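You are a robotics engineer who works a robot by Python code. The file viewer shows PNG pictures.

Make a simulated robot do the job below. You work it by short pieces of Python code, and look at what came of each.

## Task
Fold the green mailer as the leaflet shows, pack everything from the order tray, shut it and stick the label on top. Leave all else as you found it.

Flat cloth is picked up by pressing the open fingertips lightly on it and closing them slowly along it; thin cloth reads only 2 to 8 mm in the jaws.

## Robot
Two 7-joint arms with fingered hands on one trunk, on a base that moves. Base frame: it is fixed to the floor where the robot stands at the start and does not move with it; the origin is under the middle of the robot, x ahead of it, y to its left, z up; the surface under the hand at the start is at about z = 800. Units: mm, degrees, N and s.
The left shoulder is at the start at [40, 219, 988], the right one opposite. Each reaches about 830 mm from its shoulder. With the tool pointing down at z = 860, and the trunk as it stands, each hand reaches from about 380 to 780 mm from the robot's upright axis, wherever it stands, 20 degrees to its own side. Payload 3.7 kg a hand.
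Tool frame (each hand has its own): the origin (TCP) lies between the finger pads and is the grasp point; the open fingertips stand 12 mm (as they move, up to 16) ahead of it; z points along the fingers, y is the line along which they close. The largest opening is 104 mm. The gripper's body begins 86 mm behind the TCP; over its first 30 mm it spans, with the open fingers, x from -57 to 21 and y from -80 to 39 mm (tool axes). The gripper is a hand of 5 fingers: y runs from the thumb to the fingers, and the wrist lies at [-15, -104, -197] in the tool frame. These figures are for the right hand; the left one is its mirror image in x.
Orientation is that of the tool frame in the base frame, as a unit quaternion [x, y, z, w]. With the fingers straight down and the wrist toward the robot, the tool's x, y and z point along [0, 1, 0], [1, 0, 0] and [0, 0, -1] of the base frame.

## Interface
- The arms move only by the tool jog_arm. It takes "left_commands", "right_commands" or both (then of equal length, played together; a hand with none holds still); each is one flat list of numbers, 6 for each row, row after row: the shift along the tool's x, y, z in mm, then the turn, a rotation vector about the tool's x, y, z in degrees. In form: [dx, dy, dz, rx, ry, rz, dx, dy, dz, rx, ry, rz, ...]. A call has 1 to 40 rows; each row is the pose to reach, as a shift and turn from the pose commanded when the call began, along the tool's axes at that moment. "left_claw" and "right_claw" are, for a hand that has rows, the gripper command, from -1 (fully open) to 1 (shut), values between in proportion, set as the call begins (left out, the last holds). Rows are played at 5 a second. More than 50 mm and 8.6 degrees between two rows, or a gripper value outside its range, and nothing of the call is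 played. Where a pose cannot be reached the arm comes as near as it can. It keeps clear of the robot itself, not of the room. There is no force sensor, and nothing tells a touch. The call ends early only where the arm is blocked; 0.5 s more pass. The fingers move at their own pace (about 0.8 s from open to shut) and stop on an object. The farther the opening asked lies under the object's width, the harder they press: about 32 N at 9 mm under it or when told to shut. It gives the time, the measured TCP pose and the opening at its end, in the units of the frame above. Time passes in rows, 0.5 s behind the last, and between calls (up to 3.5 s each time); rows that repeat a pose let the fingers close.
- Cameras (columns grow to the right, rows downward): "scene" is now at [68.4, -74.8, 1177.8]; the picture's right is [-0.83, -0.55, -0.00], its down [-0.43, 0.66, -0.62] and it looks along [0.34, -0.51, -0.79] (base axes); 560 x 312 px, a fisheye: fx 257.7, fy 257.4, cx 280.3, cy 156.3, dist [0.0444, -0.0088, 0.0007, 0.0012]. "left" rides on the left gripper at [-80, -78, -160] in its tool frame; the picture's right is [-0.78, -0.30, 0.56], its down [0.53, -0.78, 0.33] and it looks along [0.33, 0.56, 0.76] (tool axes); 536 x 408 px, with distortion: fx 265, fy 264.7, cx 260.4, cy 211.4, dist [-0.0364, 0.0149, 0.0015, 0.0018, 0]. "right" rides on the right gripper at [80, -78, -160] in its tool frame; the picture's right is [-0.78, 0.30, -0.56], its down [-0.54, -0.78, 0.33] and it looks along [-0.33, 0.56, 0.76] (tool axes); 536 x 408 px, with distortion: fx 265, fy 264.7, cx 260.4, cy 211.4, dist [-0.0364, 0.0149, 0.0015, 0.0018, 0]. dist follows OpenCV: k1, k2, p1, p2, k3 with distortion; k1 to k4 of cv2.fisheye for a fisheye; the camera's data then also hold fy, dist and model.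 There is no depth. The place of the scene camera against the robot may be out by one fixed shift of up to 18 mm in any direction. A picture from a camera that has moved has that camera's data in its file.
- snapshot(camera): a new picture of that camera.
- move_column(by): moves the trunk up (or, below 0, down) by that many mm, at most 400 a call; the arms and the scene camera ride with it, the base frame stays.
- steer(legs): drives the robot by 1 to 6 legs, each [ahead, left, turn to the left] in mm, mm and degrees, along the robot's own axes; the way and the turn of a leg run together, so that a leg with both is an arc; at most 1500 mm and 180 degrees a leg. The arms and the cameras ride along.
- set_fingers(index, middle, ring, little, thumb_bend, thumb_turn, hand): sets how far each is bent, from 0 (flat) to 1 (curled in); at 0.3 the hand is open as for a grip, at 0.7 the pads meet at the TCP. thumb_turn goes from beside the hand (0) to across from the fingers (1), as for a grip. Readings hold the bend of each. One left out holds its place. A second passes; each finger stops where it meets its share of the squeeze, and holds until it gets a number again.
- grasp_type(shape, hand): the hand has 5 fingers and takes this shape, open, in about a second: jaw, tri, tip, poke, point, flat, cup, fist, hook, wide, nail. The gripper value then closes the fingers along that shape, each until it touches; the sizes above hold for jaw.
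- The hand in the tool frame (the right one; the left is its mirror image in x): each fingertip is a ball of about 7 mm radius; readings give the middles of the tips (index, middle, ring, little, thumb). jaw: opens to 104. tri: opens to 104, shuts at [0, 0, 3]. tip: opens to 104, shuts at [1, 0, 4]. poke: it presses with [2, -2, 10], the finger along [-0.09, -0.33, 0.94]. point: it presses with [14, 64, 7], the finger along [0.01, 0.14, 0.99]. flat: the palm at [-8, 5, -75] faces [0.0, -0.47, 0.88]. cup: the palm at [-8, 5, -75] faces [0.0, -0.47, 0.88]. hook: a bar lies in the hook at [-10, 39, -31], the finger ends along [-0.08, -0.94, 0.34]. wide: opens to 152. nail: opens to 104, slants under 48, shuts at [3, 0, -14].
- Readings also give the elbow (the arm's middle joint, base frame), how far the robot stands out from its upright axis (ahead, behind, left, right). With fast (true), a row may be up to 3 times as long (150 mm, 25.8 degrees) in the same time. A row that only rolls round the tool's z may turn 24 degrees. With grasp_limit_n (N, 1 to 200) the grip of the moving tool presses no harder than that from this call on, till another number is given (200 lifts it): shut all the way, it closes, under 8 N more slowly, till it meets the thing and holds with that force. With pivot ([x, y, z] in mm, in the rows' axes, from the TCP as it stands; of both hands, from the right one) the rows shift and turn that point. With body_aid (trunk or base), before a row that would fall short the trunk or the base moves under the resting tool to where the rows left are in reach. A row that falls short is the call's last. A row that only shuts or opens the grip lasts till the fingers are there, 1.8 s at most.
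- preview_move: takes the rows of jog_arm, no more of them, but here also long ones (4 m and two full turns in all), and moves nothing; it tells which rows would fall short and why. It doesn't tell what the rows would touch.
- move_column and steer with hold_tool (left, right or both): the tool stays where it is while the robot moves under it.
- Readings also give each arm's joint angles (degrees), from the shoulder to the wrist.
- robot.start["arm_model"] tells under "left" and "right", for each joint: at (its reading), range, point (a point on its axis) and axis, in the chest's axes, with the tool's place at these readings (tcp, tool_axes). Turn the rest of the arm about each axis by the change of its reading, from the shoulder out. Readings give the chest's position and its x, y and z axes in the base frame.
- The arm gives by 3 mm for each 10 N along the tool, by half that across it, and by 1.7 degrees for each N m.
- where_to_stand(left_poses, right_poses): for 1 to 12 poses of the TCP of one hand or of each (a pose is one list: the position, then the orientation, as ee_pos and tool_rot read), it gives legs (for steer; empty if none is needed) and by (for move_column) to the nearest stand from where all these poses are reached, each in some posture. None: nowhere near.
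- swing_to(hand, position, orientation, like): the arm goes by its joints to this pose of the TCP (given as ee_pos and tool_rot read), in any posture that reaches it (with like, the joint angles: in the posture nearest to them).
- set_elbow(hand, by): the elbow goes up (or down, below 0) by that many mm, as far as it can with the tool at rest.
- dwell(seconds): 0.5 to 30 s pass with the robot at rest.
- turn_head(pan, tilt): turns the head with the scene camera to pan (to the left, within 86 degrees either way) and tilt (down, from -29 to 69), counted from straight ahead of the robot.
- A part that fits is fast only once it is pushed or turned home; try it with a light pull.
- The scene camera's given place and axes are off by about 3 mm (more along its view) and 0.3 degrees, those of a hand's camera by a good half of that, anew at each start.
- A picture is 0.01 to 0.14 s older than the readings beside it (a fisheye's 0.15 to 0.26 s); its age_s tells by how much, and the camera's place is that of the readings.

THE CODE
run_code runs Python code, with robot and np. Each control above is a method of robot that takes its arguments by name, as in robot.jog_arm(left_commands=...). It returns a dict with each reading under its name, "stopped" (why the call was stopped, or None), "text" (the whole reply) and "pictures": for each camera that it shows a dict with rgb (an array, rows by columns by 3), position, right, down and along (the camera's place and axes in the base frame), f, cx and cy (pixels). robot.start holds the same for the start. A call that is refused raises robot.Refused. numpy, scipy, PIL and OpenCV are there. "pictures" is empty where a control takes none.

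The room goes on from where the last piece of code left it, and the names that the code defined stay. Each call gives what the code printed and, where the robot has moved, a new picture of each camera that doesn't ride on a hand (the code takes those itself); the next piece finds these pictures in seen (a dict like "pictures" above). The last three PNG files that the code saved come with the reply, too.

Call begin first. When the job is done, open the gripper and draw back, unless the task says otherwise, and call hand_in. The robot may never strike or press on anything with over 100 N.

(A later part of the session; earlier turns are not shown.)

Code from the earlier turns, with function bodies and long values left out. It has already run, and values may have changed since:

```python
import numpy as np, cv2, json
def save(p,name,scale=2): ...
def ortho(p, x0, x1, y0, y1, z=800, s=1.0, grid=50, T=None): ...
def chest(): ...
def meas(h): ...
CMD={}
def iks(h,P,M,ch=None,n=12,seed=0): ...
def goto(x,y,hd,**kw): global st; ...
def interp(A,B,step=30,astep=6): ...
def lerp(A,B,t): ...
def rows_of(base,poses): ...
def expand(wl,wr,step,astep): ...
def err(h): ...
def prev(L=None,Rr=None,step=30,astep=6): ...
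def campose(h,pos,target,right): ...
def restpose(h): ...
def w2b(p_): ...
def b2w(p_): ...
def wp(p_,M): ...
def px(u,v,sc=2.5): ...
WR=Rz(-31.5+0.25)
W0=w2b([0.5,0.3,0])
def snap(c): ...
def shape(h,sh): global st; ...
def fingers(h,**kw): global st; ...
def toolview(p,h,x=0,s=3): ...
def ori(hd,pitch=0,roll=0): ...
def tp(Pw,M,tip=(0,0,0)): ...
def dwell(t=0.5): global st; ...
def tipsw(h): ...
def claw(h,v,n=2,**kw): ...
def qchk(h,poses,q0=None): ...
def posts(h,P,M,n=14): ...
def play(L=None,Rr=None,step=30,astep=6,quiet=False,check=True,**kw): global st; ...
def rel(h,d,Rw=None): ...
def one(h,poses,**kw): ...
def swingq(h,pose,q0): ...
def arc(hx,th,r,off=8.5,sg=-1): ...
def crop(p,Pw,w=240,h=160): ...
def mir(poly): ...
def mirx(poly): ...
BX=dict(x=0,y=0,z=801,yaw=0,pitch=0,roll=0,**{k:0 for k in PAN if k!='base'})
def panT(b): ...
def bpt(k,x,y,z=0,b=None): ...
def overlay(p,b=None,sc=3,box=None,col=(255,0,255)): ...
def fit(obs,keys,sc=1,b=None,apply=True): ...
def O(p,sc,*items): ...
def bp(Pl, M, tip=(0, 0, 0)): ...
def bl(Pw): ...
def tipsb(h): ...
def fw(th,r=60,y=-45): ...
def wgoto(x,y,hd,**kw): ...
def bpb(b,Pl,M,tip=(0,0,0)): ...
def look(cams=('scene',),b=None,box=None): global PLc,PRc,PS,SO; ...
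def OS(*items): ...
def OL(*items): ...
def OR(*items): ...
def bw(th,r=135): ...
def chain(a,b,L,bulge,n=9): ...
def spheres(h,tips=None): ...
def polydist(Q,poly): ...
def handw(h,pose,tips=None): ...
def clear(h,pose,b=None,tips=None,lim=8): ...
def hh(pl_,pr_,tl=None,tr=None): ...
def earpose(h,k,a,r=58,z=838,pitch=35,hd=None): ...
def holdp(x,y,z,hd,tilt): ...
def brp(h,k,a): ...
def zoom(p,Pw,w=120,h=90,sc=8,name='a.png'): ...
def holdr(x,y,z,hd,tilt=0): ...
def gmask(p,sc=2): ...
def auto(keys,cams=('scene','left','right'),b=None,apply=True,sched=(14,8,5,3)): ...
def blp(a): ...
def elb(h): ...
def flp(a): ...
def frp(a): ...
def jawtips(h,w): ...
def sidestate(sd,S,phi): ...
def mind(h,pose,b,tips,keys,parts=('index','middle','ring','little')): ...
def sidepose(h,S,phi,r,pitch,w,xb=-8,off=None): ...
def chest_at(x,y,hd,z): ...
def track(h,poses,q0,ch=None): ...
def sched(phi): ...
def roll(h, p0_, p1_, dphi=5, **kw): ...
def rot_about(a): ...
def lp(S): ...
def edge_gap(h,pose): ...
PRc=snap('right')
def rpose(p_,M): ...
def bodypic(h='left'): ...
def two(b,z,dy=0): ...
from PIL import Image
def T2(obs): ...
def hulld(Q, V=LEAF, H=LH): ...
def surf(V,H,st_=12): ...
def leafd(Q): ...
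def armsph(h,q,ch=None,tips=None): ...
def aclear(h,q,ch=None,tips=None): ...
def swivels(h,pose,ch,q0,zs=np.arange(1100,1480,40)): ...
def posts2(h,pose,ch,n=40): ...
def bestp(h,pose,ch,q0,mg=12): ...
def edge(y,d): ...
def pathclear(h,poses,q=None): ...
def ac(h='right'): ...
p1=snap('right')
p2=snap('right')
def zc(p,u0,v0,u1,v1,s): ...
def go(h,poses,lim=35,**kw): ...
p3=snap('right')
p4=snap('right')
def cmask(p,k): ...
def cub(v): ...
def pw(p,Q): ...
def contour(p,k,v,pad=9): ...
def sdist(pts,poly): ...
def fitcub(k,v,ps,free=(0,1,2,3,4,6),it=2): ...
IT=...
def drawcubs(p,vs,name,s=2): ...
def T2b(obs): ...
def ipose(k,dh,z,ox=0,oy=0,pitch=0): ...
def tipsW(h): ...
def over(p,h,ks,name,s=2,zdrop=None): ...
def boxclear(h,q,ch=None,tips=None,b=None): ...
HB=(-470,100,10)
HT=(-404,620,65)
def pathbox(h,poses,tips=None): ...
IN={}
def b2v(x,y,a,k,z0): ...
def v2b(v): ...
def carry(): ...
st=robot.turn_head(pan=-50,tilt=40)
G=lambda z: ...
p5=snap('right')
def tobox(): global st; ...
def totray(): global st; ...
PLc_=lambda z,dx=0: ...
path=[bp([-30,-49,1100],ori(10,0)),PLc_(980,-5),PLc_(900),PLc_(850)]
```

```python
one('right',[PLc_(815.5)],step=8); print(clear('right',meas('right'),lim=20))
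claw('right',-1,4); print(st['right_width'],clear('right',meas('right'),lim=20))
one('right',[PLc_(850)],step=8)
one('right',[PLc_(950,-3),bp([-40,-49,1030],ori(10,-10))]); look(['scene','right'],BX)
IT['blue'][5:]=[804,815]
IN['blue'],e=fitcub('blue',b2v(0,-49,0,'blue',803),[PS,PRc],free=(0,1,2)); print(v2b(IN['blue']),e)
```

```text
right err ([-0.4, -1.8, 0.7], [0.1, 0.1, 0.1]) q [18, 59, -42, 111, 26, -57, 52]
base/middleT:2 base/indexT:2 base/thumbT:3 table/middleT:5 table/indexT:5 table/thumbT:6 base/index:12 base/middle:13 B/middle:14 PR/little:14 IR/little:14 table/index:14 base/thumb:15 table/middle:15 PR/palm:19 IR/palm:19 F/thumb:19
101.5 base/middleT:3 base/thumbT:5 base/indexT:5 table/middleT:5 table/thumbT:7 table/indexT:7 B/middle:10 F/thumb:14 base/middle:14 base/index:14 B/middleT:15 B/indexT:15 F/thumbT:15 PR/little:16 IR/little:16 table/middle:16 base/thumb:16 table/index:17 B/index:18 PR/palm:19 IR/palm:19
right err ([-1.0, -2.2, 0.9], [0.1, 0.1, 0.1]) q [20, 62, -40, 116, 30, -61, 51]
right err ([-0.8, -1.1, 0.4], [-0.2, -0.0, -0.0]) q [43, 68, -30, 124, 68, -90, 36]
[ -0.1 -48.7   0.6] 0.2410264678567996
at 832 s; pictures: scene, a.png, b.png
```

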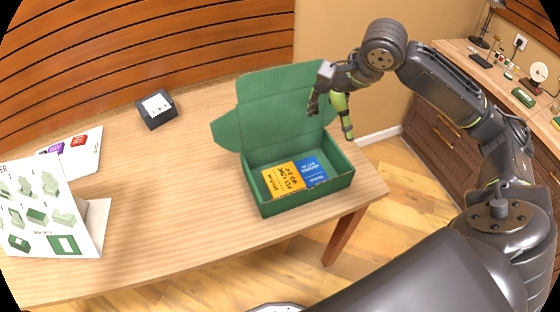

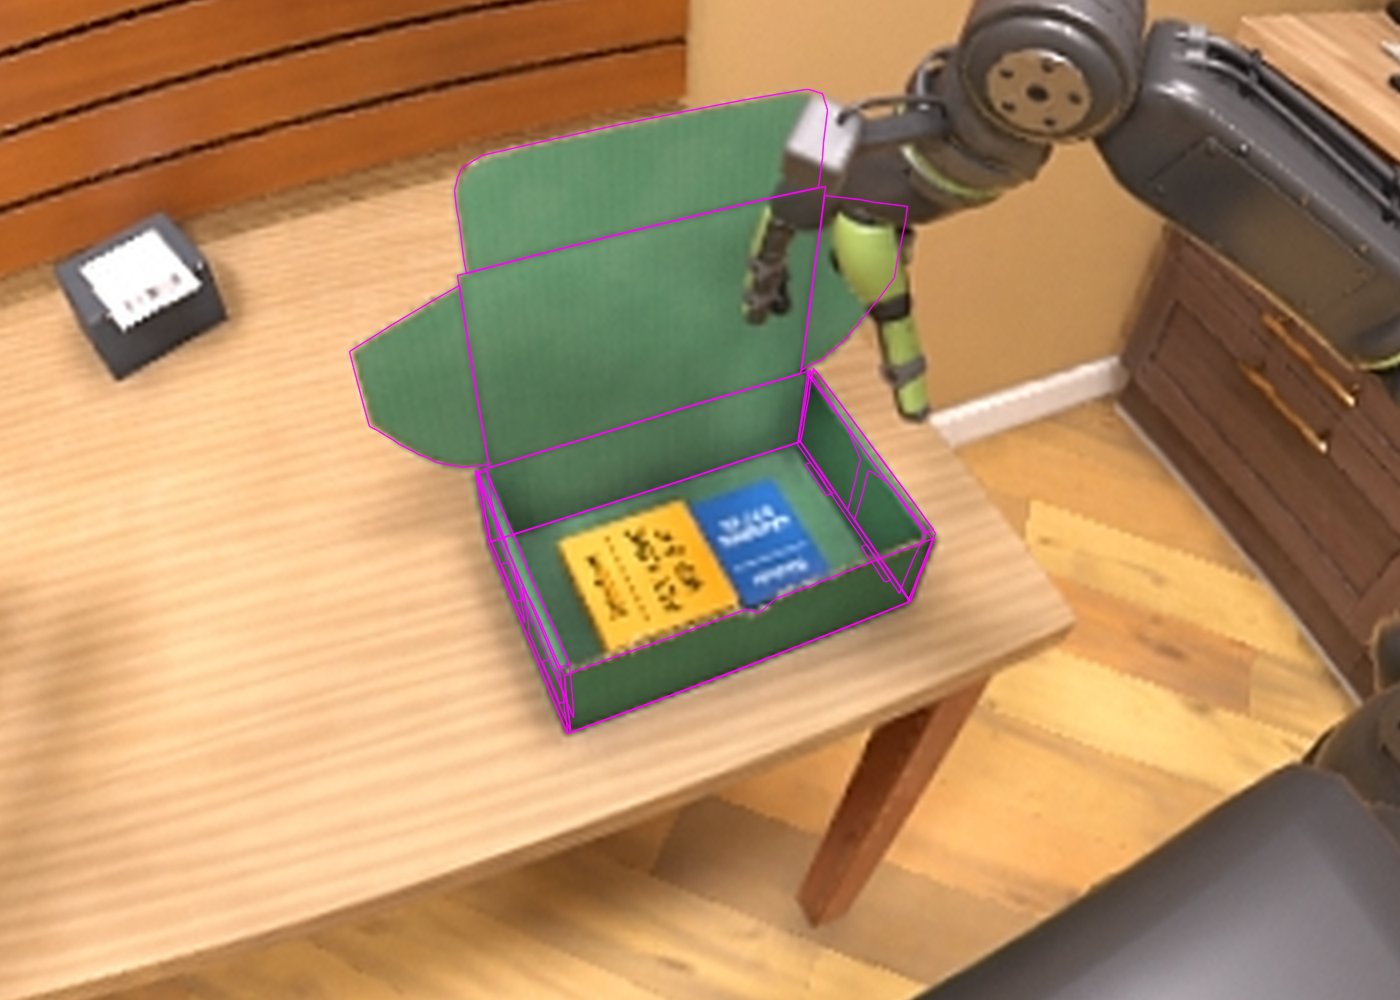

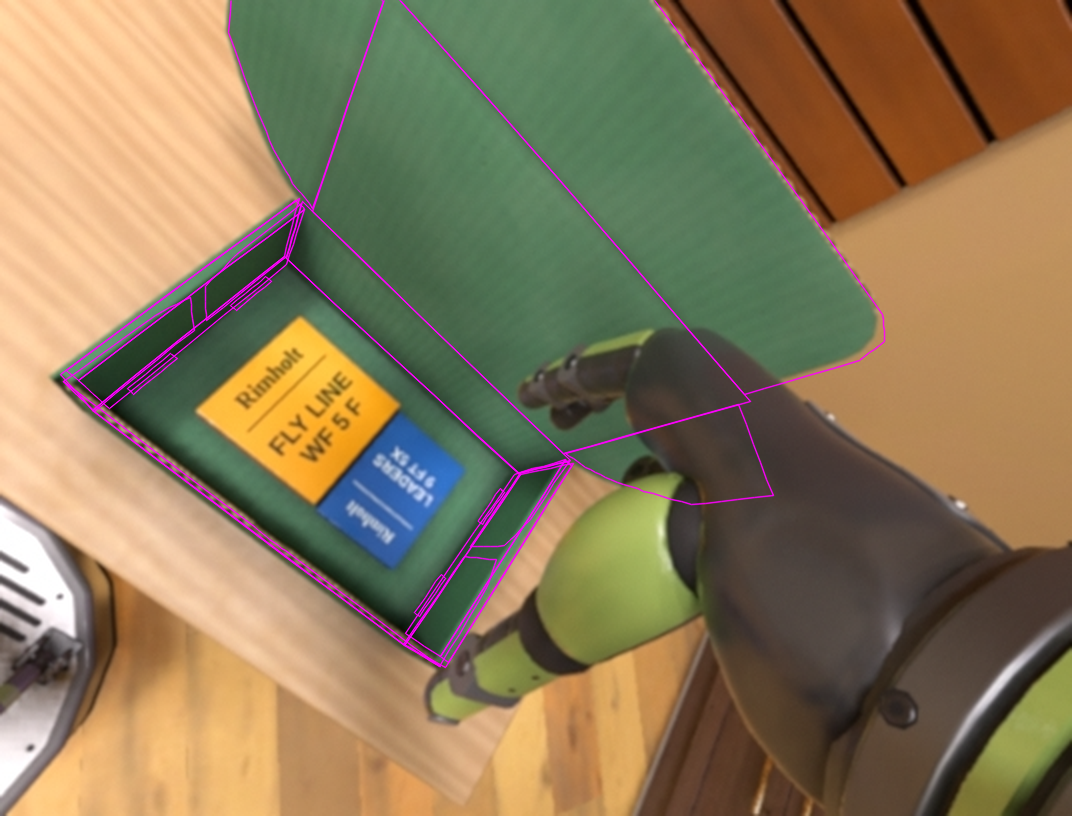

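```python
HT=(-405,680,65); totray()
for k in ('red','purple','black','yellow'): IT[k][5]=804
claw('right',1-58/52,3); print(st['right_width'],st['right_fingertips'])
G=lambda z: ipose('black',0,z,pitch=0.7)
path=[tp([290,800,1120],ori(45,0)),G(950),G(815.5)]
for x in pathclear('right',expand(None,path,30,6)['right'])[::2]: print(x)
prev(None,path)
```

```text
right err ([-0.2, -1.7, 0.5], [-0.1, -0.1, 0.4]) q [59, 115, -35, 110, 128, -75, -25]
base [276.2, 454.9, 33.0] None
W [-405.  678.    0.] 64.2
right (('leaf', 'indexT', 135), ('wall', 'fore', 299)) elbow [  35.  405. 1297.]
57.8 [[9.7, 36.4, 4.1], [-8.9, 35.8, 4.1], [-24.9, -7.3, -54.7], [-37.2, -9.1, -61.8], [0.9, -37.0, 3.0]]
(134, 'indexT', 283, 0.0, [57, 115, -37, 108, 125, -72, -23])
(145, 'indexT', 244, 0.0, [53, 115, -38, 106, 118, -66, -14])
(156, 'thumbT', 206, 0.0, [47, 113, -37, 104, 110, -61, -4])
(162, 'upper', 171, 0.0, [41, 110, -34, 100, 101, -59, 9])
(149, 'upper', 137, 0.0, [34, 104, -28, 96, 90, -60, 21])
(117, 'upper', 115, 0.0, [30, 95, -26, 95, 74, -63, 37])
(72, 'upper', 94, 0.0, [33, 83, -26, 91, 57, -70, 47])
(34, 'upper', 75, 0.0, [37, 72, -30, 84, 44, -74, 56])
(9, 'upper', 66, 0.0, [36, 66, -32, 78, 38, -72, 61])
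(-9, 'upper', 66, 0.0, [33, 62, -34, 73, 34, -65, 63])
(-30, 'upper', 66, 0.0, [31, 58, -36, 67, 31, -59, 64])
every row is in reach
right fingertips at the last pose, as now bent (base frame): [[1060.0, 231.0, 812.0], [1054.0, 215.0, 812.0], [1007.0, 215.0, 871.0], [1001.0, 205.0, 878.0], [989.0, 249.0, 813.0]]
at 848 s; pictures: scene
```

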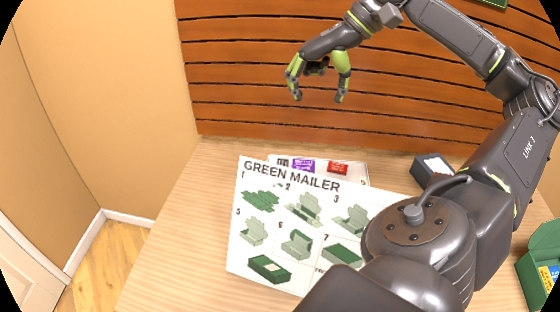

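```python
def setel(h,by):
    global st
    st=robot.set_elbow(hand=h,by=by); print('elbow',st['stopped'],np.round(st[h+'_joint angles']).astype(int).tolist(),err(h)); ac(h)
go('right',[tp([290,800,1120],ori(45,0)),tp([320,845,1030],ori(25,0))])
for a in swivels('right',CMD['right'],chest(),st['right_joint angles'],np.arange(1200,1340,20)): print(a)
for a in swivels('right',G(815.5),chest(),[60,70,-100,60,50,-50,80],np.arange(1120,1240,20)): print('  end',a)
```

```text
right err ([0.0, 1.4, 1.2], [0.2, 0.2, -0.2]) q [27, 79, -15, 92, 55, -76, 45]
right (('leaf', 'upper', 56), ('wall', 'middle', 100)) elbow [ 114.  527. 1166.]
(82, 45, 1199, [44, 85, -38, 92, 59, -70, 48])
(96, 48, 1217, [82, 86, -80, 92, 62, -67, 50])
(112, 10, 1238, [135, 85, -137, 92, 65, -63, 52])
(114, 6, 1241, [138, 85, -141, 92, 65, -62, 53])
(114, 6, 1241, [138, 85, -141, 92, 65, -62, 53])
(114, 6, 1241, [138, 85, -141, 92, 65, -62, 53])
(114, 6, 1241, [138, 85, -141, 92, 65, -62, 53])
  end (14, 63, 1120, [47, 64, -66, 67, 40, -52, 75])
  end (31, 65, 1140, [57, 66, -82, 67, 44, -49, 80])
  end (49, 48, 1160, [68, 66, -99, 67, 48, -46, 84])
  end (65, 31, 1180, [78, 64, -116, 67, 52, -42, 89])
  end (71, 14, 1200, [88, 61, -133, 67, 56, -37, 94])
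  end (73, 6, 1209, [92, 59, -141, 67, 58, -34, 97])
at 853 s; pictures: scene
```

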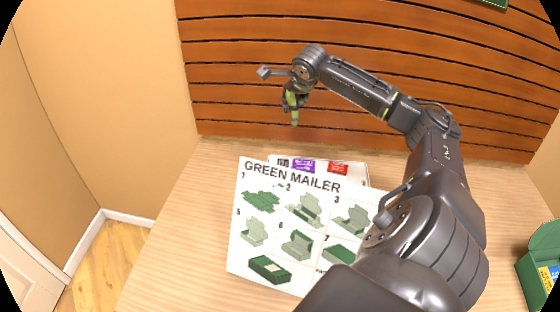

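```python
setel('right',55)
def godown(h,poses,want=55,lim=30,**kw):
    for ps in poses:
        r_=pathclear(h,expand(*(([ps],None) if h=='left' else (None,[ps])),30,6)[h]); m=min(r_)
        if m[0]<want and m[1]=='upper' and st[h+'_joint angles'][2]>-115: setel(h,min(30,want-m[0]+8))
        go(h,[ps],lim=lim,**kw)
godown('right',[G(970),G(920),G(880),G(840)],step=20); dwell(0.5)
p=snap('right'); over(p,'right',['black','purple','yellow'],'a.png',3,812); print(fitcub('black',IT['black'],[p],free=(0,1,2))); print(tipsW('right').round(1))
print(fitcub('black',IT['black'],[p,p1,p2,p3,p4,p5],free=(0,1,2,3,4,6)))
```

```text
elbow None [61, 86, -58, 92, 60, -68, 50] ([2.0, 3.3, -0.0], [0.1, 0.2, 0.1])
right (('leaf', 'upper', 98), ('wall', 'middle', 97)) elbow [ 117.  520. 1214.]
right err ([0.4, 2.0, 0.2], [0.0, 0.2, -0.2]) q [59, 73, -60, 81, 48, -71, 66]
right (('leaf', 'upper', 69), ('wall', 'middle', 67)) elbow [ 123.  578. 1180.]
right err ([0.2, 2.1, 1.0], [0.0, 0.2, -0.2]) q [54, 71, -62, 78, 45, -65, 70]
right (('leaf', 'upper', 56), ('wall', 'middle', 68)) elbow [ 120.  583. 1165.]
elbow None [64, 73, -77, 78, 48, -62, 73] ([0.3, 1.6, 1.1], [0.0, 0.2, -0.2])
right (('leaf', 'upper', 71), ('wall', 'middle', 68)) elbow [ 127.  582. 1183.]
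right err ([0.8, 1.6, -0.0], [0.1, 0.3, -0.2]) q [61, 70, -79, 75, 47, -57, 76]
right (('leaf', 'upper', 60), ('wall', 'middle', 68)) elbow [ 125.  594. 1173.]
elbow None [72, 71, -94, 75, 49, -54, 79] ([0.4, 1.4, 0.1], [0.1, 0.3, -0.2])
right (('leaf', 'upper', 75), ('wall', 'middle', 68)) elbow [ 129.  597. 1189.]
right err ([-0.9, 2.4, -0.2], [0.1, 0.1, -0.1]) q [67, 68, -94, 70, 47, -50, 83]
right (('leaf', 'upper', 60), ('wall', 'middle', 69)) elbow [ 124.  610. 1172.]
(array([346.23785605, 876.77137834,  11.199699  ,  46.45794011,
        38.61703296, 804.        , 815.72306256]), 2.9348070353575446)
[[381.5 893.8 836.8]
 [384.  875.4 836.8]
 [343.7 852.2 895.2]
 [344.  839.8 902.3]
 [310.6 872.8 837.3]]
(array([347.43808026, 875.78847761,  10.40905382,  48.18028941,
        40.58307945, 804.        , 815.90369716]), 0.5948661109114113)
at 865 s; pictures: scene, a.png
```

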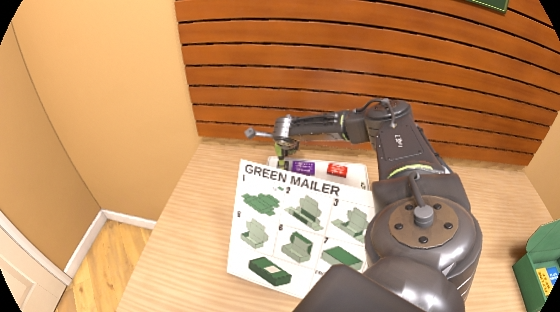

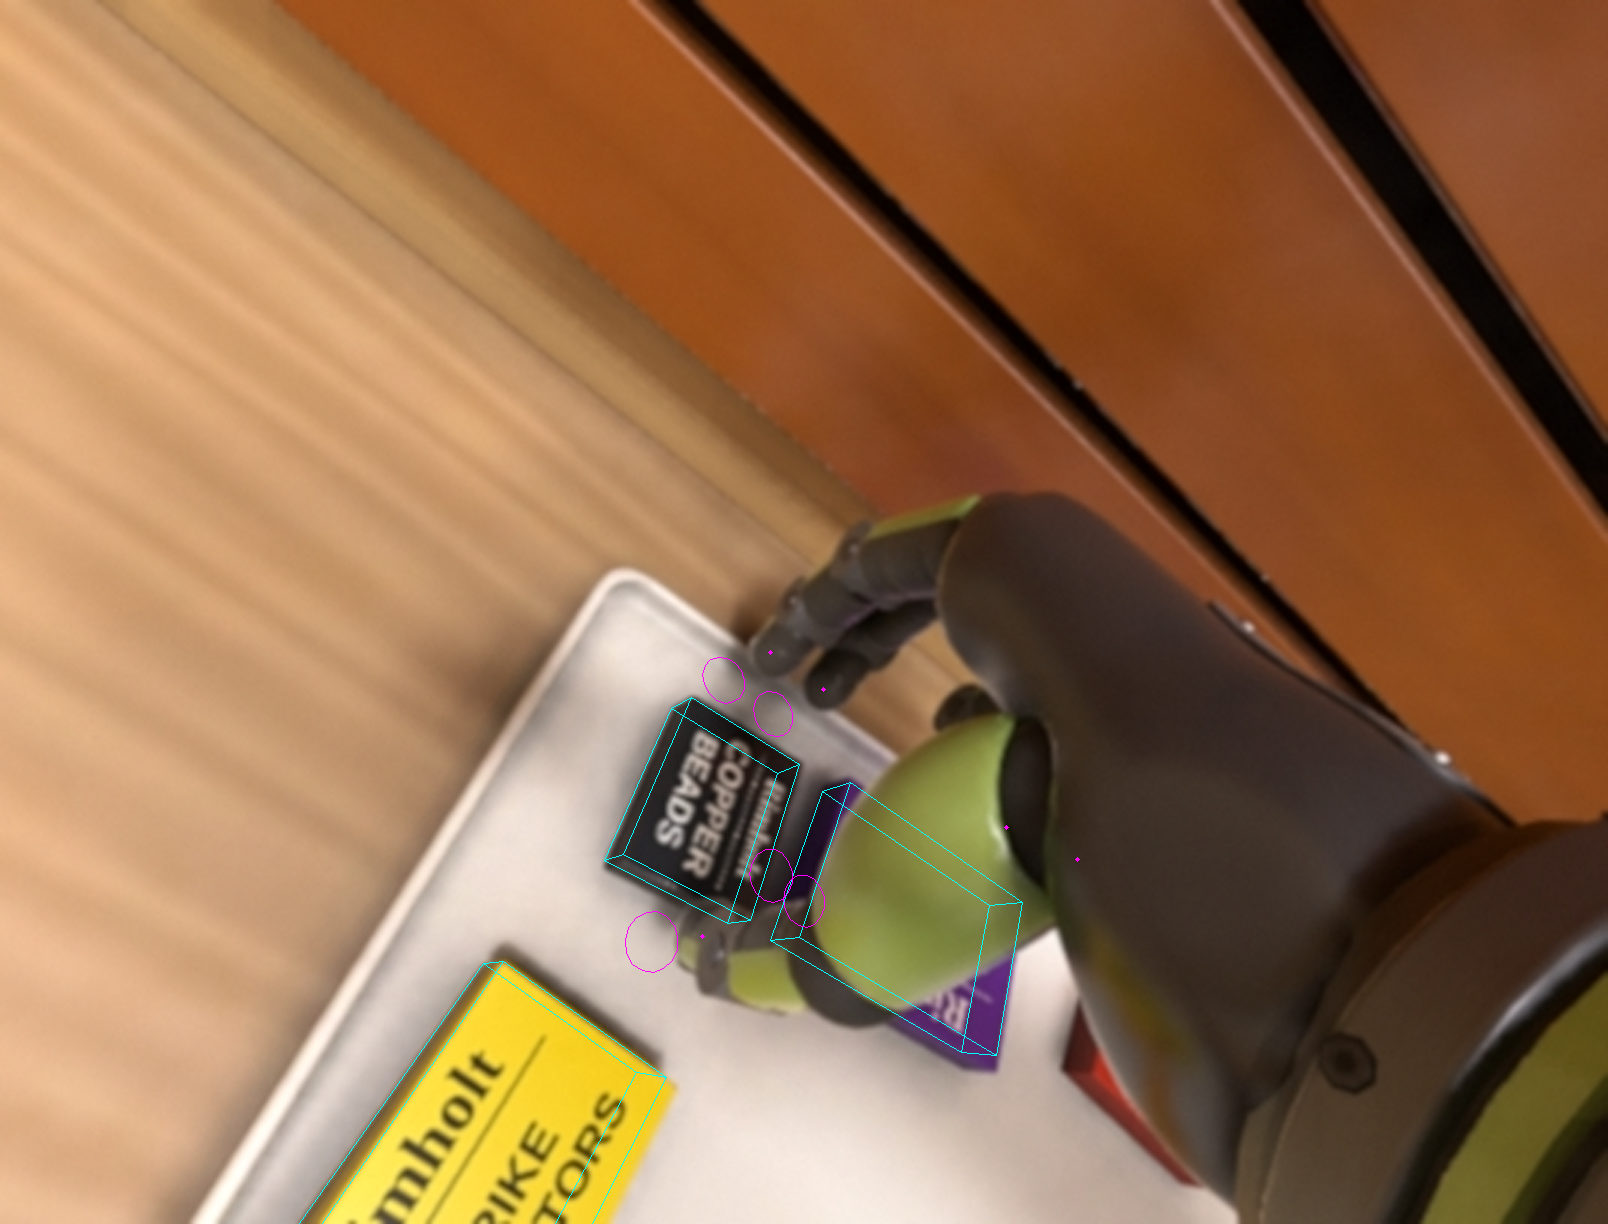

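```python
IT['black'][:5]=[347.4,874,10.2,48,40]
godown('right',[G(824)],want=50,step=8); go('right',[G(816)],step=4); print(tipsW('right')[[0,1,4]].round(1).tolist(),st['right_width'])
claw('right',0.6,5,grasp_limit_n=12); print(st['right_width'],st['right_fingertips'],err('right'))
go('right',[G(845)],step=8); print(st['right_width'],st['right_fingertips'])
p=snap('right'); over(p,'right',['black'],'a.png',2)
```

```text
right err ([-0.9, 1.2, 1.6], [-0.1, 0.3, 0.0]) q [65, 67, -94, 69, 47, -47, 83]
right (('leaf', 'upper', 55), ('wall', 'middle', 68)) elbow [ 125.  614. 1164.]
right err ([-1.0, 1.1, 0.4], [-0.1, 0.3, 0.0]) q [64, 66, -94, 68, 46, -46, 84]
right (('leaf', 'upper', 51), ('wall', 'middle', 70)) elbow [ 124.  615. 1162.]
[[380.1, 890.4, 812.6], [382.8, 872.0, 812.6], [309.4, 868.8, 813.1]] 57.8
44.1 [[9.0, 29.8, 4.5], [-8.6, 29.2, 4.1], [-24.7, -6.3, -64.0], [-36.3, -7.0, -69.6], [-0.3, -31.4, 3.5]] ([-1.0, 0.6, 0.6], [-0.1, 0.3, 0.0])
right err ([-0.7, 2.9, 2.2], [-0.1, 0.3, 0.0]) q [66, 69, -93, 72, 47, -50, 82]
right (('leaf', 'upper', 62), ('wall', 'middle', 72)) elbow [ 123.  605. 1172.]
44.0 [[9.4, 28.0, 4.2], [-8.6, 29.2, 4.1], [-25.1, -5.5, -65.3], [-36.7, -5.6, -69.5], [-1.3, -31.3, 2.7]]
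at 872 s; pictures: scene, a.png
```

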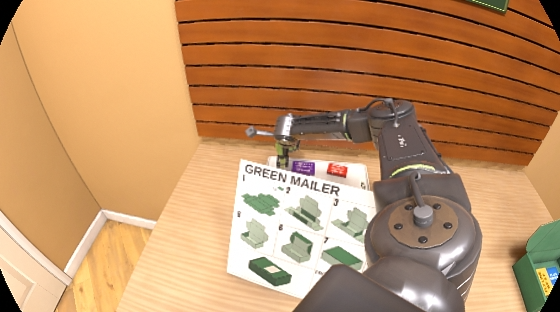

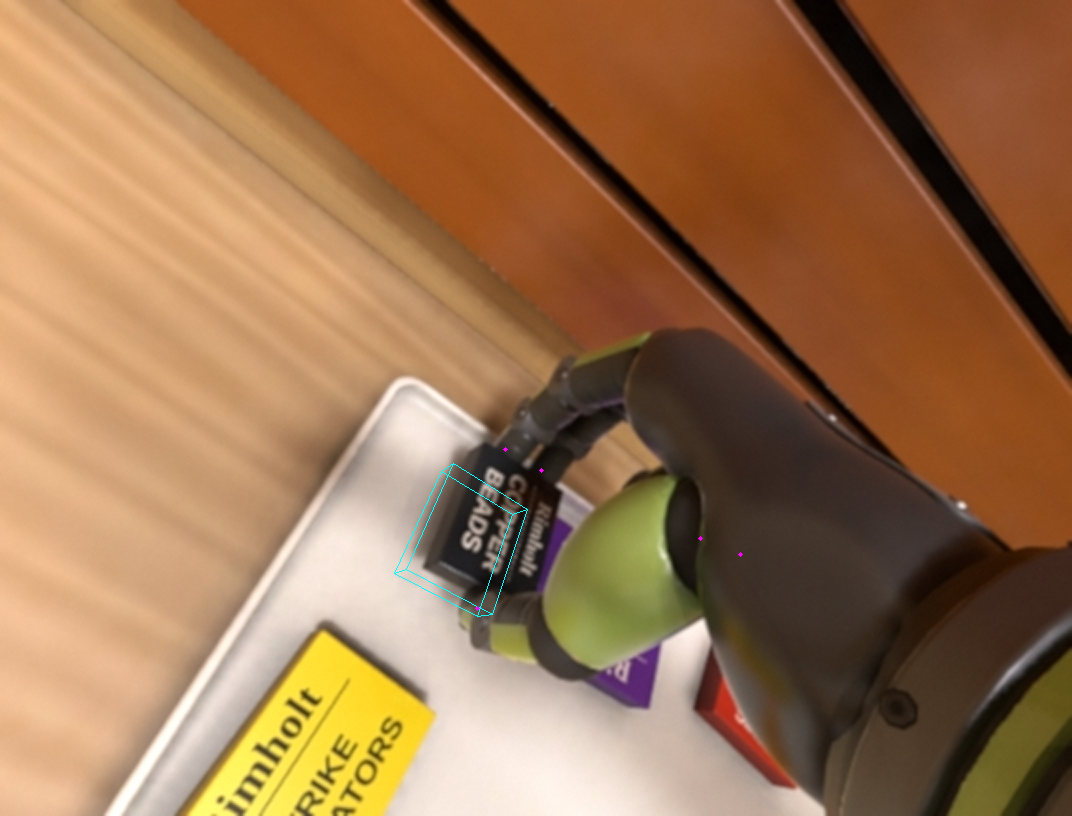

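```python
go('right',[G(950)],step=20); go('right',[tp([300,790,1080],ori(40,0))]); tobox()
PLc_=lambda z,dx=0: bp([4+dx,63,z],ori(0,0.7))
path=[bp([-30,20,1100],ori(10,0)),PLc_(980,-5),PLc_(900),PLc_(860)]
r_=pathbox('right',path+[PLc_(834)]); print(min(r_),r_[-1])
one('right',path); print(st['right_width'],clear('right',meas('right'),lim=20)); look(['scene','right'],BX)
```

```text
right err ([0.7, 1.7, 1.3], [-0.1, 0.3, 0.0]) q [76, 75, -87, 80, 52, -63, 72]
right (('leaf', 'upper', 88), ('wall', 'middle', 72)) elbow [ 128.  578. 1204.]
right err ([0.2, 0.9, -0.5], [-0.2, -0.1, 0.2]) q [85, 98, -76, 99, 76, -65, 27]
right (('leaf', 'upper', 114), ('wall', 'middle', 132)) elbow [  91.  460. 1234.]
right err ([0.4, -0.0, 1.1], [0.0, 0.0, -0.2]) q [97, 104, -60, 112, 115, -89, -15]
right (('leaf', 'upper', 113), ('wall', 'fore', 304)) elbow [  65.  427. 1231.]
base [-80.7, -13.6, -21.4] None
W [-467.   92.    0.] 9.9
width 43.9
(((20, 'B', 'middle'), 98), 0.0, [58, 50, -91, 114, 21, -67, 83]) (((20, 'B', 'middle'), 98), 0.0, [58, 50, -91, 114, 21, -67, 83])
right err ([-2.5, 1.4, 1.2], [-0.0, 0.3, 0.1]) q [60, 52, -89, 118, 25, -71, 82]
43.9
at 894 s; pictures: scene, a.png, b.png
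```

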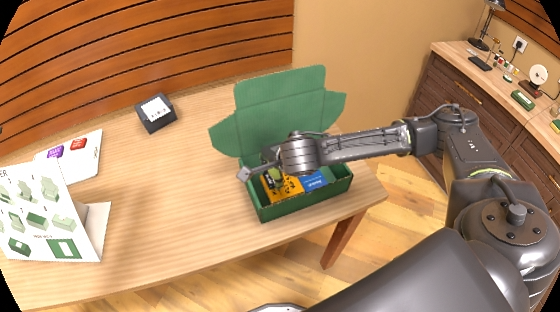

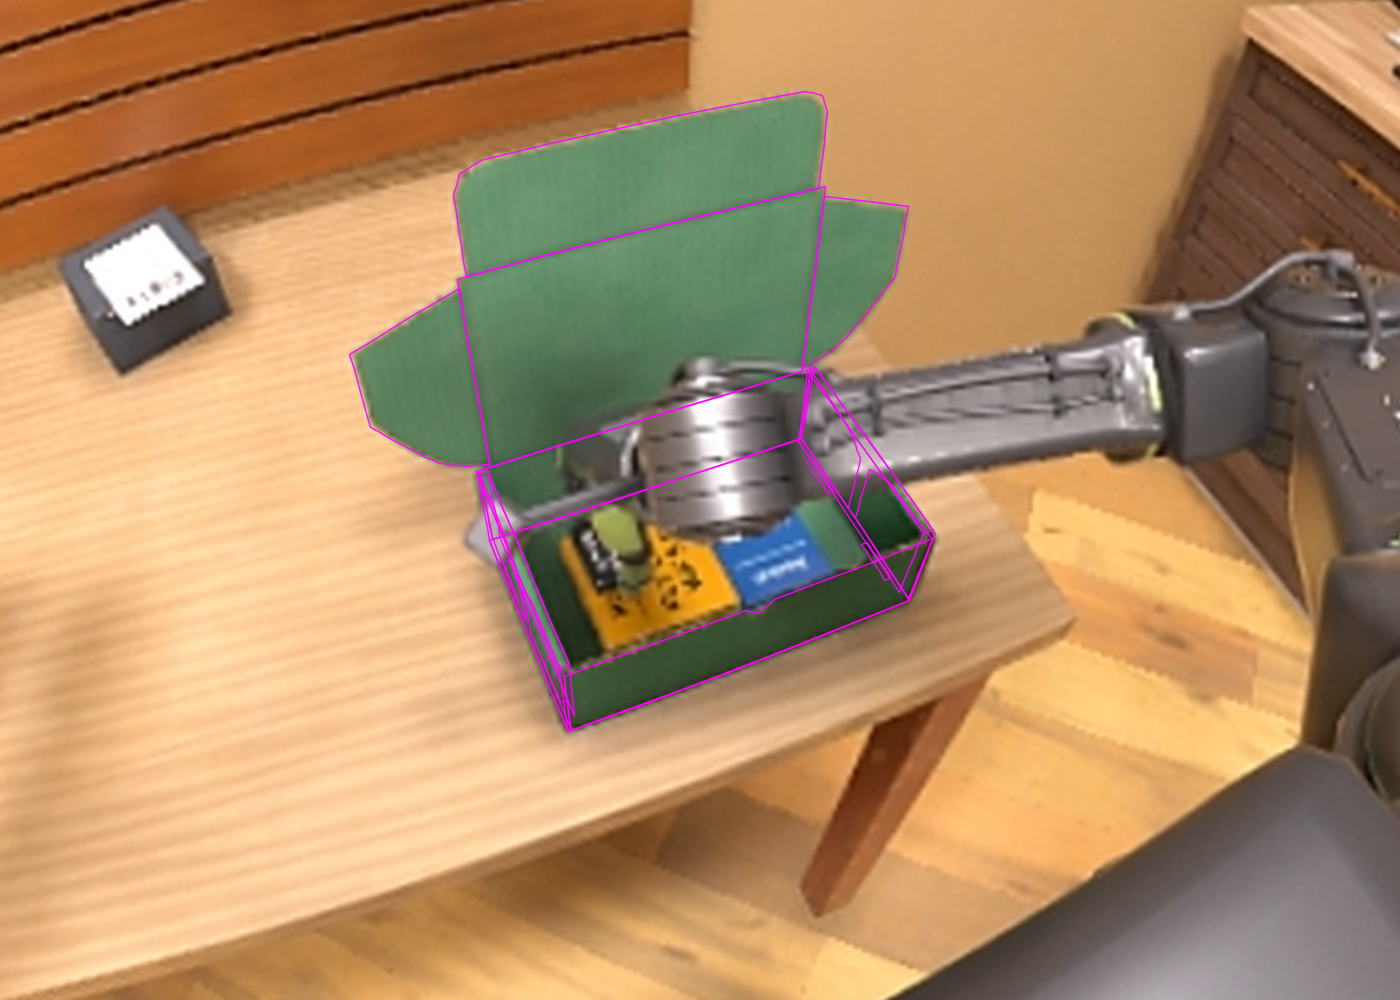

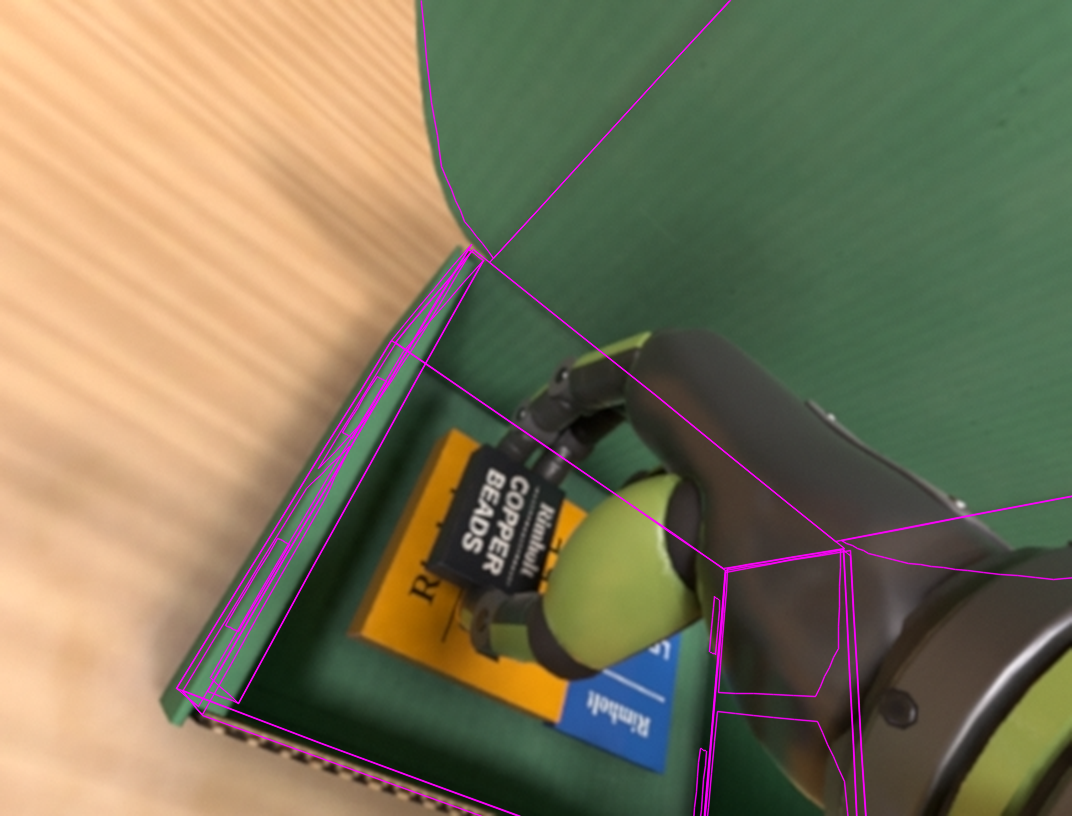

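```python
one('right',[PLc_(836)],step=8); one('right',[PLc_(833)],step=8); print(tipsW('right')[[0,1,4]].round(1).tolist())
claw('right',1-60/52,4); print(st['right_width'])
one('right',[PLc_(860)],step=8)
one('right',[PLc_(950,-3),bp([-40,0,1030],ori(10,-10))]); look(['scene','right'],BX)
```

```text
right err ([-1.7, 0.4, -0.4], [-0.1, 0.4, 0.1]) q [57, 50, -90, 115, 21, -68, 83]
right err ([-1.5, 1.4, -0.2], [-0.0, 0.3, 0.1]) q [57, 50, -90, 115, 21, -68, 83]
[[37.1, 3.4, 829.2], [40.3, -14.9, 829.1], [-20.2, -14.1, 829.4]]
59.6
right err ([-0.6, 2.0, 1.4], [-0.0, 0.3, 0.1]) q [59, 51, -88, 118, 24, -71, 81]
right err ([-1.6, 2.0, 1.1], [0.2, -0.1, -0.0]) q [81, 69, -76, 129, 70, -80, 52]
at 903 s; pictures: scene, a.png, b.png
```

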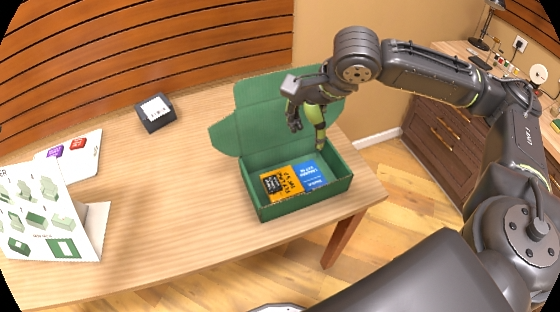

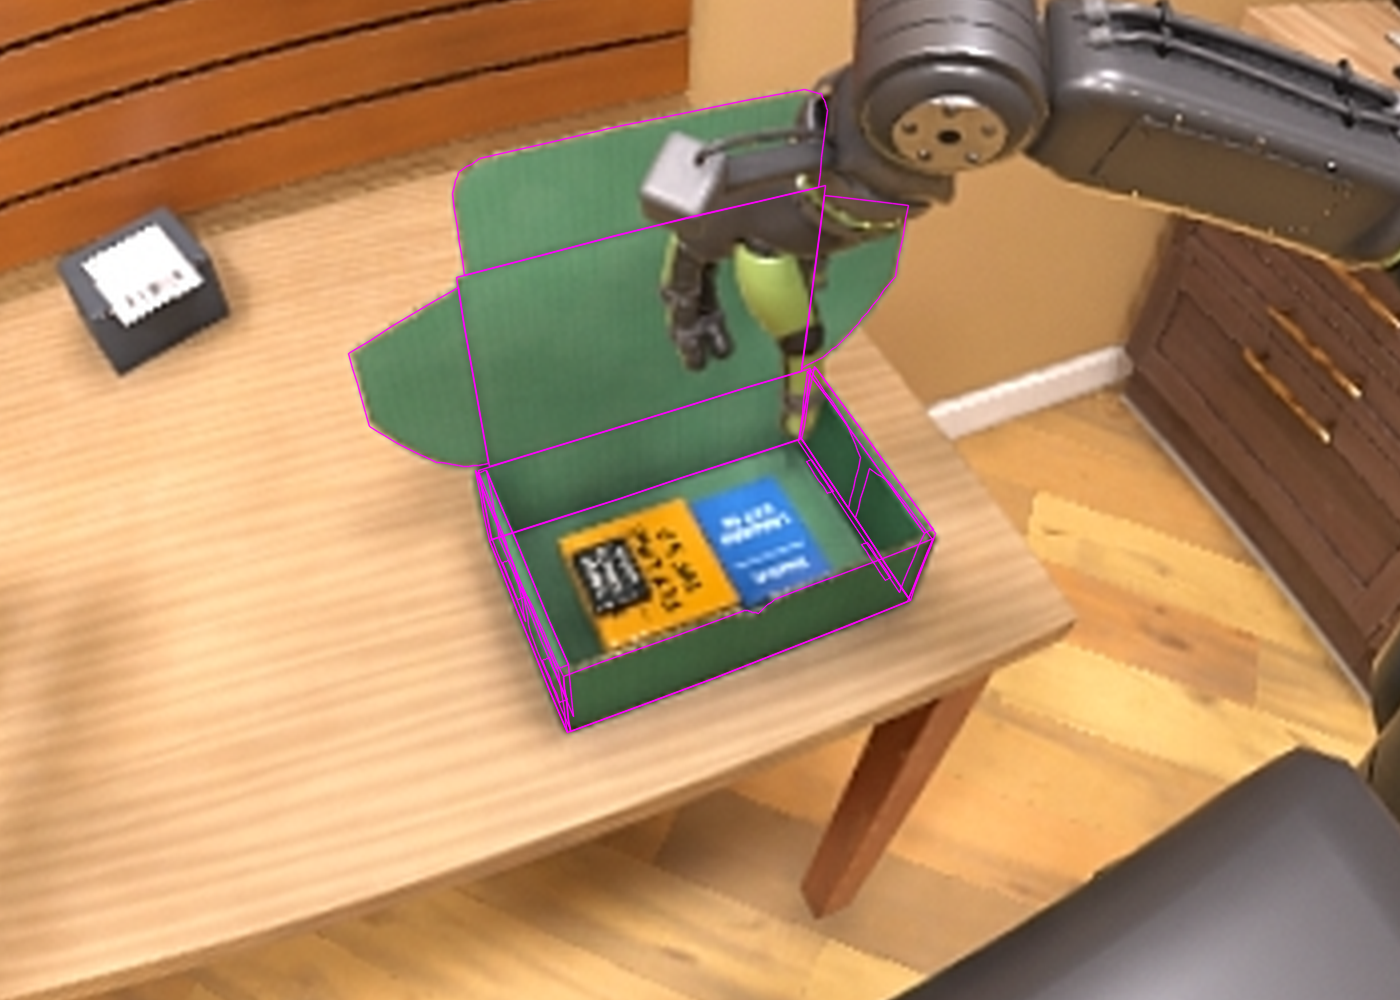

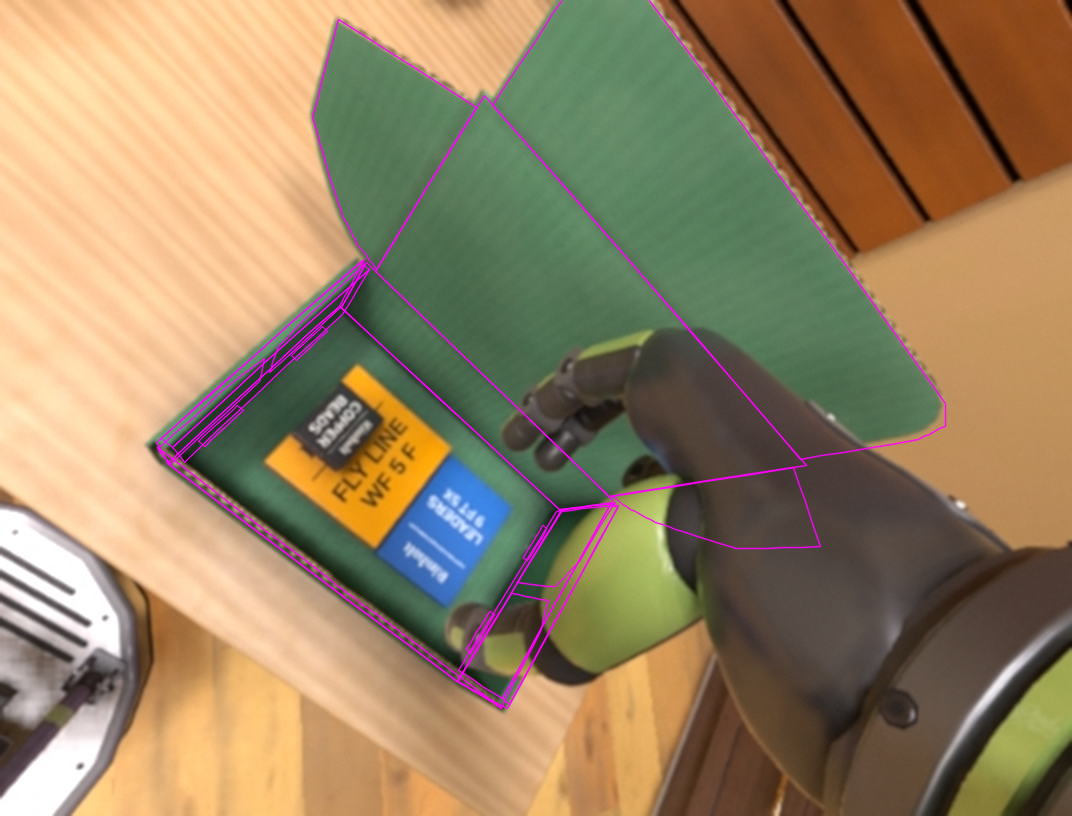

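```python
IT['black'][5:]=[804,816.5]
IN['black'],e=fitcub('black',b2v(3,63,0,'black',820.5),[PRc],free=(0,1,2)); print(v2b(IN['black']),e)
HT=(-404,630,65); totray()
claw('right',1-60/52,3); print(st['right_width'],st['right_fingertips'])
IT['purple'],e=fitcub('purple',IT['purple'],[p1,p2,p3,p4,p5]); print(IT['purple'].round(1),e)
G=lambda z: ipose('purple',0,z,pitch=0.7)
go('right',[tp([290,740,1120],ori(45,0)),tp([320,780,1030],ori(25,0))])
godown('right',[G(970),G(920),G(880),G(840)],step=20); dwell(0.5)
p=snap('right'); over(p,'right',['purple','red'],'a.png',3,812); print(fitcub('purple',IT['purple'],[p],free=(0,1,2))); print(tipsW('right').round(1))
```

```text
[ 3.3 67.3  1.4] 2.433757129657198
right err ([-2.7, 1.3, 1.3], [0.0, -0.3, 0.1]) q [95, 105, -58, 112, 116, -88, -16]
base [250.1, 417.6, 34.2] None
W [-408.  632.    0.] 65.5
right (('leaf', 'upper', 121), ('wall', 'fore', 310)) elbow [  61.  385. 1229.]
60.1 [[8.2, 36.1, 4.2], [-9.4, 36.5, 3.5], [-25.2, -7.0, -55.6], [-37.1, -7.4, -62.3], [0.1, -37.4, 3.1]]
[360.  804.7   7.1  50.   76.4 804.  817.2] 0.40291613362301304
right err ([-1.2, 0.6, 0.3], [0.1, -0.3, 0.1]) q [73, 91, -73, 95, 63, -64, 50]
right (('leaf', 'upper', 107), ('wall', 'middle', 107)) elbow [ 107.  454. 1226.]
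right err ([0.5, 0.4, 0.2], [0.0, -0.2, 0.2]) q [70, 79, -76, 81, 52, -66, 69]
right (('leaf', 'upper', 87), ('wall', 'middle', 62)) elbow [ 122.  517. 1202.]
right err ([1.2, 0.6, 0.5], [0.2, 0.0, 0.1]) q [64, 77, -78, 78, 50, -60, 74]
right (('leaf', 'upper', 78), ('wall', 'middle', 63)) elbow [ 120.  525. 1189.]
right err ([-0.2, 0.5, 0.7], [0.2, 0.0, 0.1]) q [62, 75, -83, 75, 48, -54, 78]
right (('leaf', 'upper', 73), ('wall', 'middle', 64)) elbow [ 122.  534. 1181.]
right err ([-1.8, -0.4, -0.5], [0.2, 0.0, 0.1]) q [58, 71, -84, 71, 46, -50, 81]
right (('leaf', 'upper', 58), ('wall', 'middle', 64)) elbow [ 122.  549. 1166.]
(array([362.15573406, 802.93582984,   7.10983047,  49.99307632,
        76.40927986, 804.        , 817.19717589]), 2.681830926143167)
[[393.5 816.  836.3]
 [396.2 798.5 837. ]
 [354.2 777.3 895.5]
 [355.2 765.4 902.2]
 [321.6 798.6 836.4]]
at 926 s; pictures: scene, a.png
```

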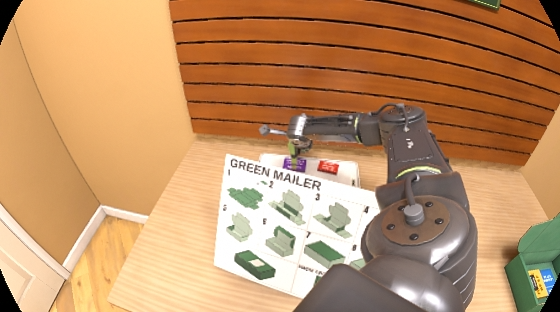

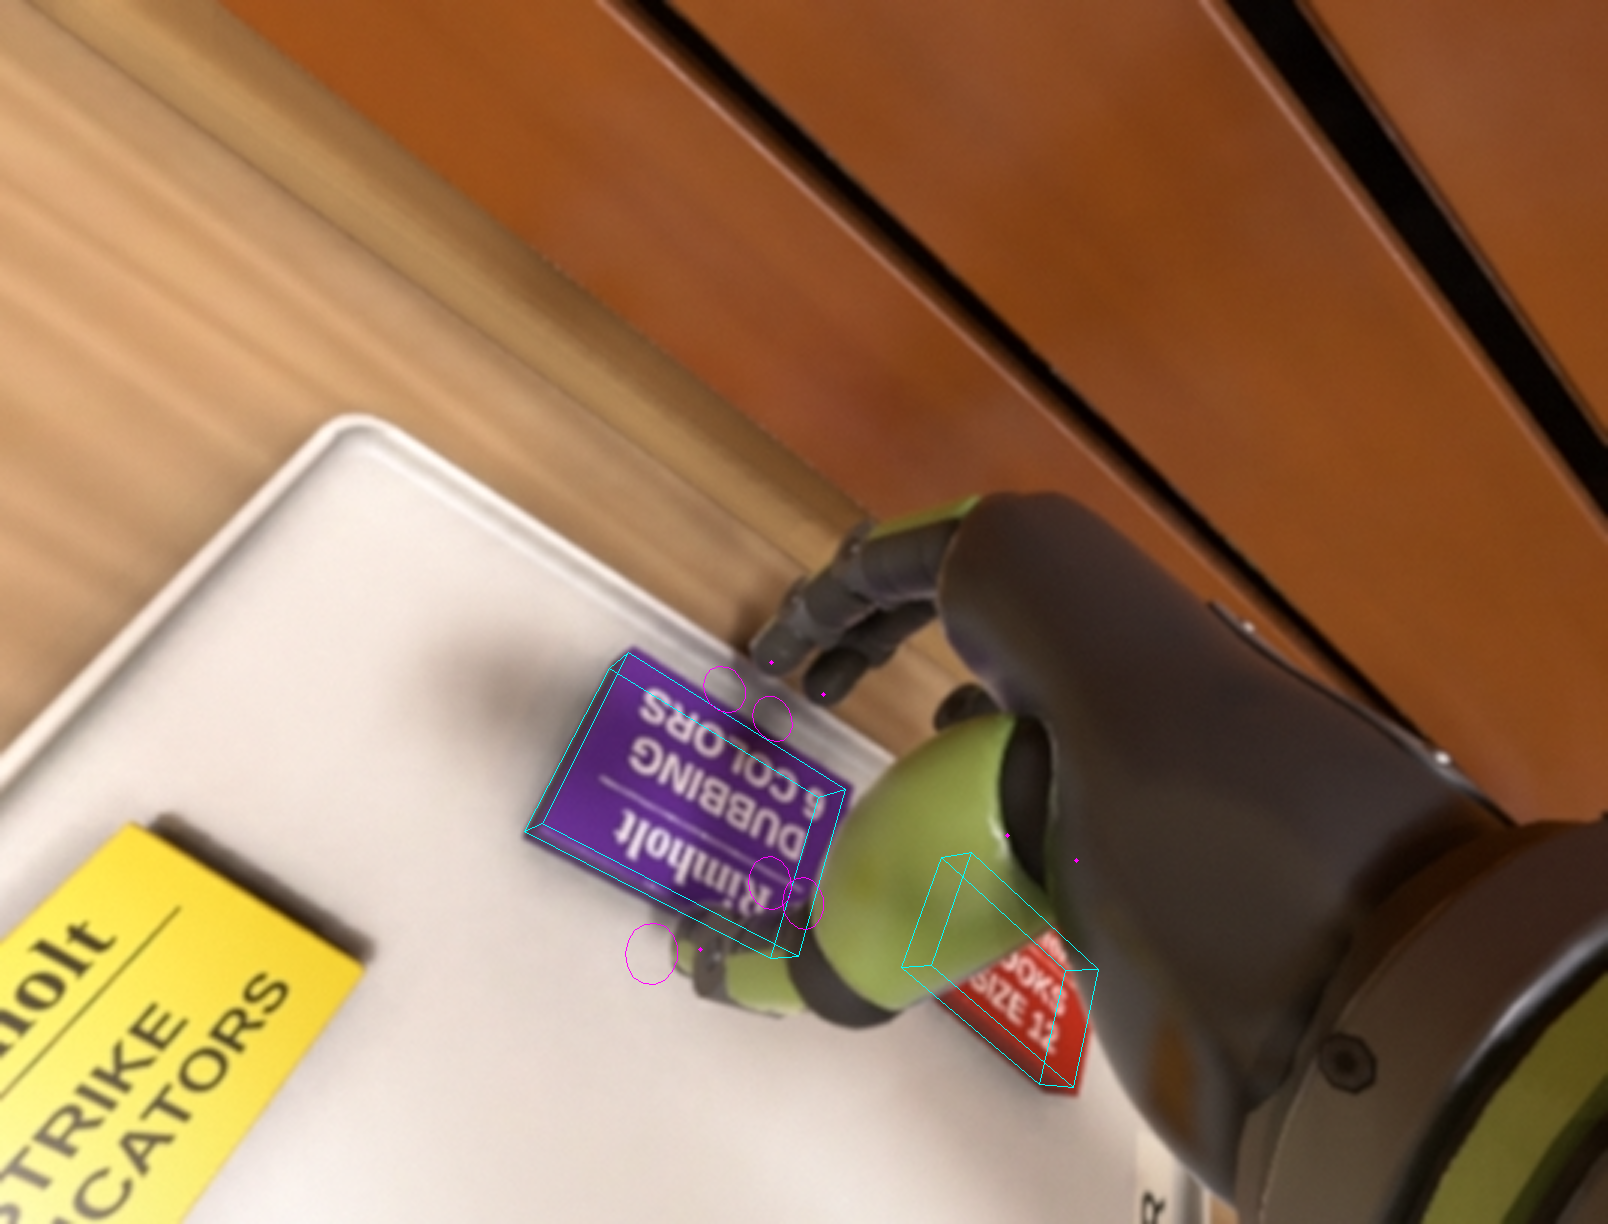

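```python
IT['purple'][:2]=[359.8,804]
godown('right',[G(828)],want=50,step=8)
for z in (824,821,818,816):
    one('right',[G(z)],quiet=True); print(z,err('right'),tipsW('right')[[0,1,4]].round(1).tolist(),st['right_width'])
ac(); p=snap('right'); over(p,'right',['purple'],'a.png',3)
```

```text
right err ([0.2, 0.6, 0.9], [-0.0, -0.1, 0.2]) q [57, 70, -84, 69, 46, -48, 82]
right (('leaf', 'upper', 54), ('wall', 'middle', 64)) elbow [ 120.  553. 1160.]
824 ([0.6, 1.2, -0.1], [-0.0, -0.1, 0.2]) [[394.5, 818.1, 820.2], [397.1, 800.6, 820.9], [322.6, 800.7, 820.3]] 60.1
821 ([0.8, 0.8, 1.3], [-0.0, -0.1, 0.2]) [[394.9, 817.8, 818.6], [397.5, 800.4, 819.3], [323.0, 800.5, 818.7]] 60.1
818 ([-1.0, 0.6, 0.4], [0.0, -0.2, 0.2]) [[393.4, 816.7, 814.8], [396.1, 799.3, 815.4], [321.5, 799.4, 814.7]] 59.9
816 ([0.1, 0.4, 1.2], [-0.1, -0.3, 0.1]) [[394.5, 817.1, 813.6], [396.8, 800.3, 813.4], [322.6, 799.8, 813.5]] 59.0
right (('leaf', 'upper', 47), ('wall', 'middle', 65)) elbow [ 118.  557. 1152.]
at 931 s; pictures: scene, a.png
```

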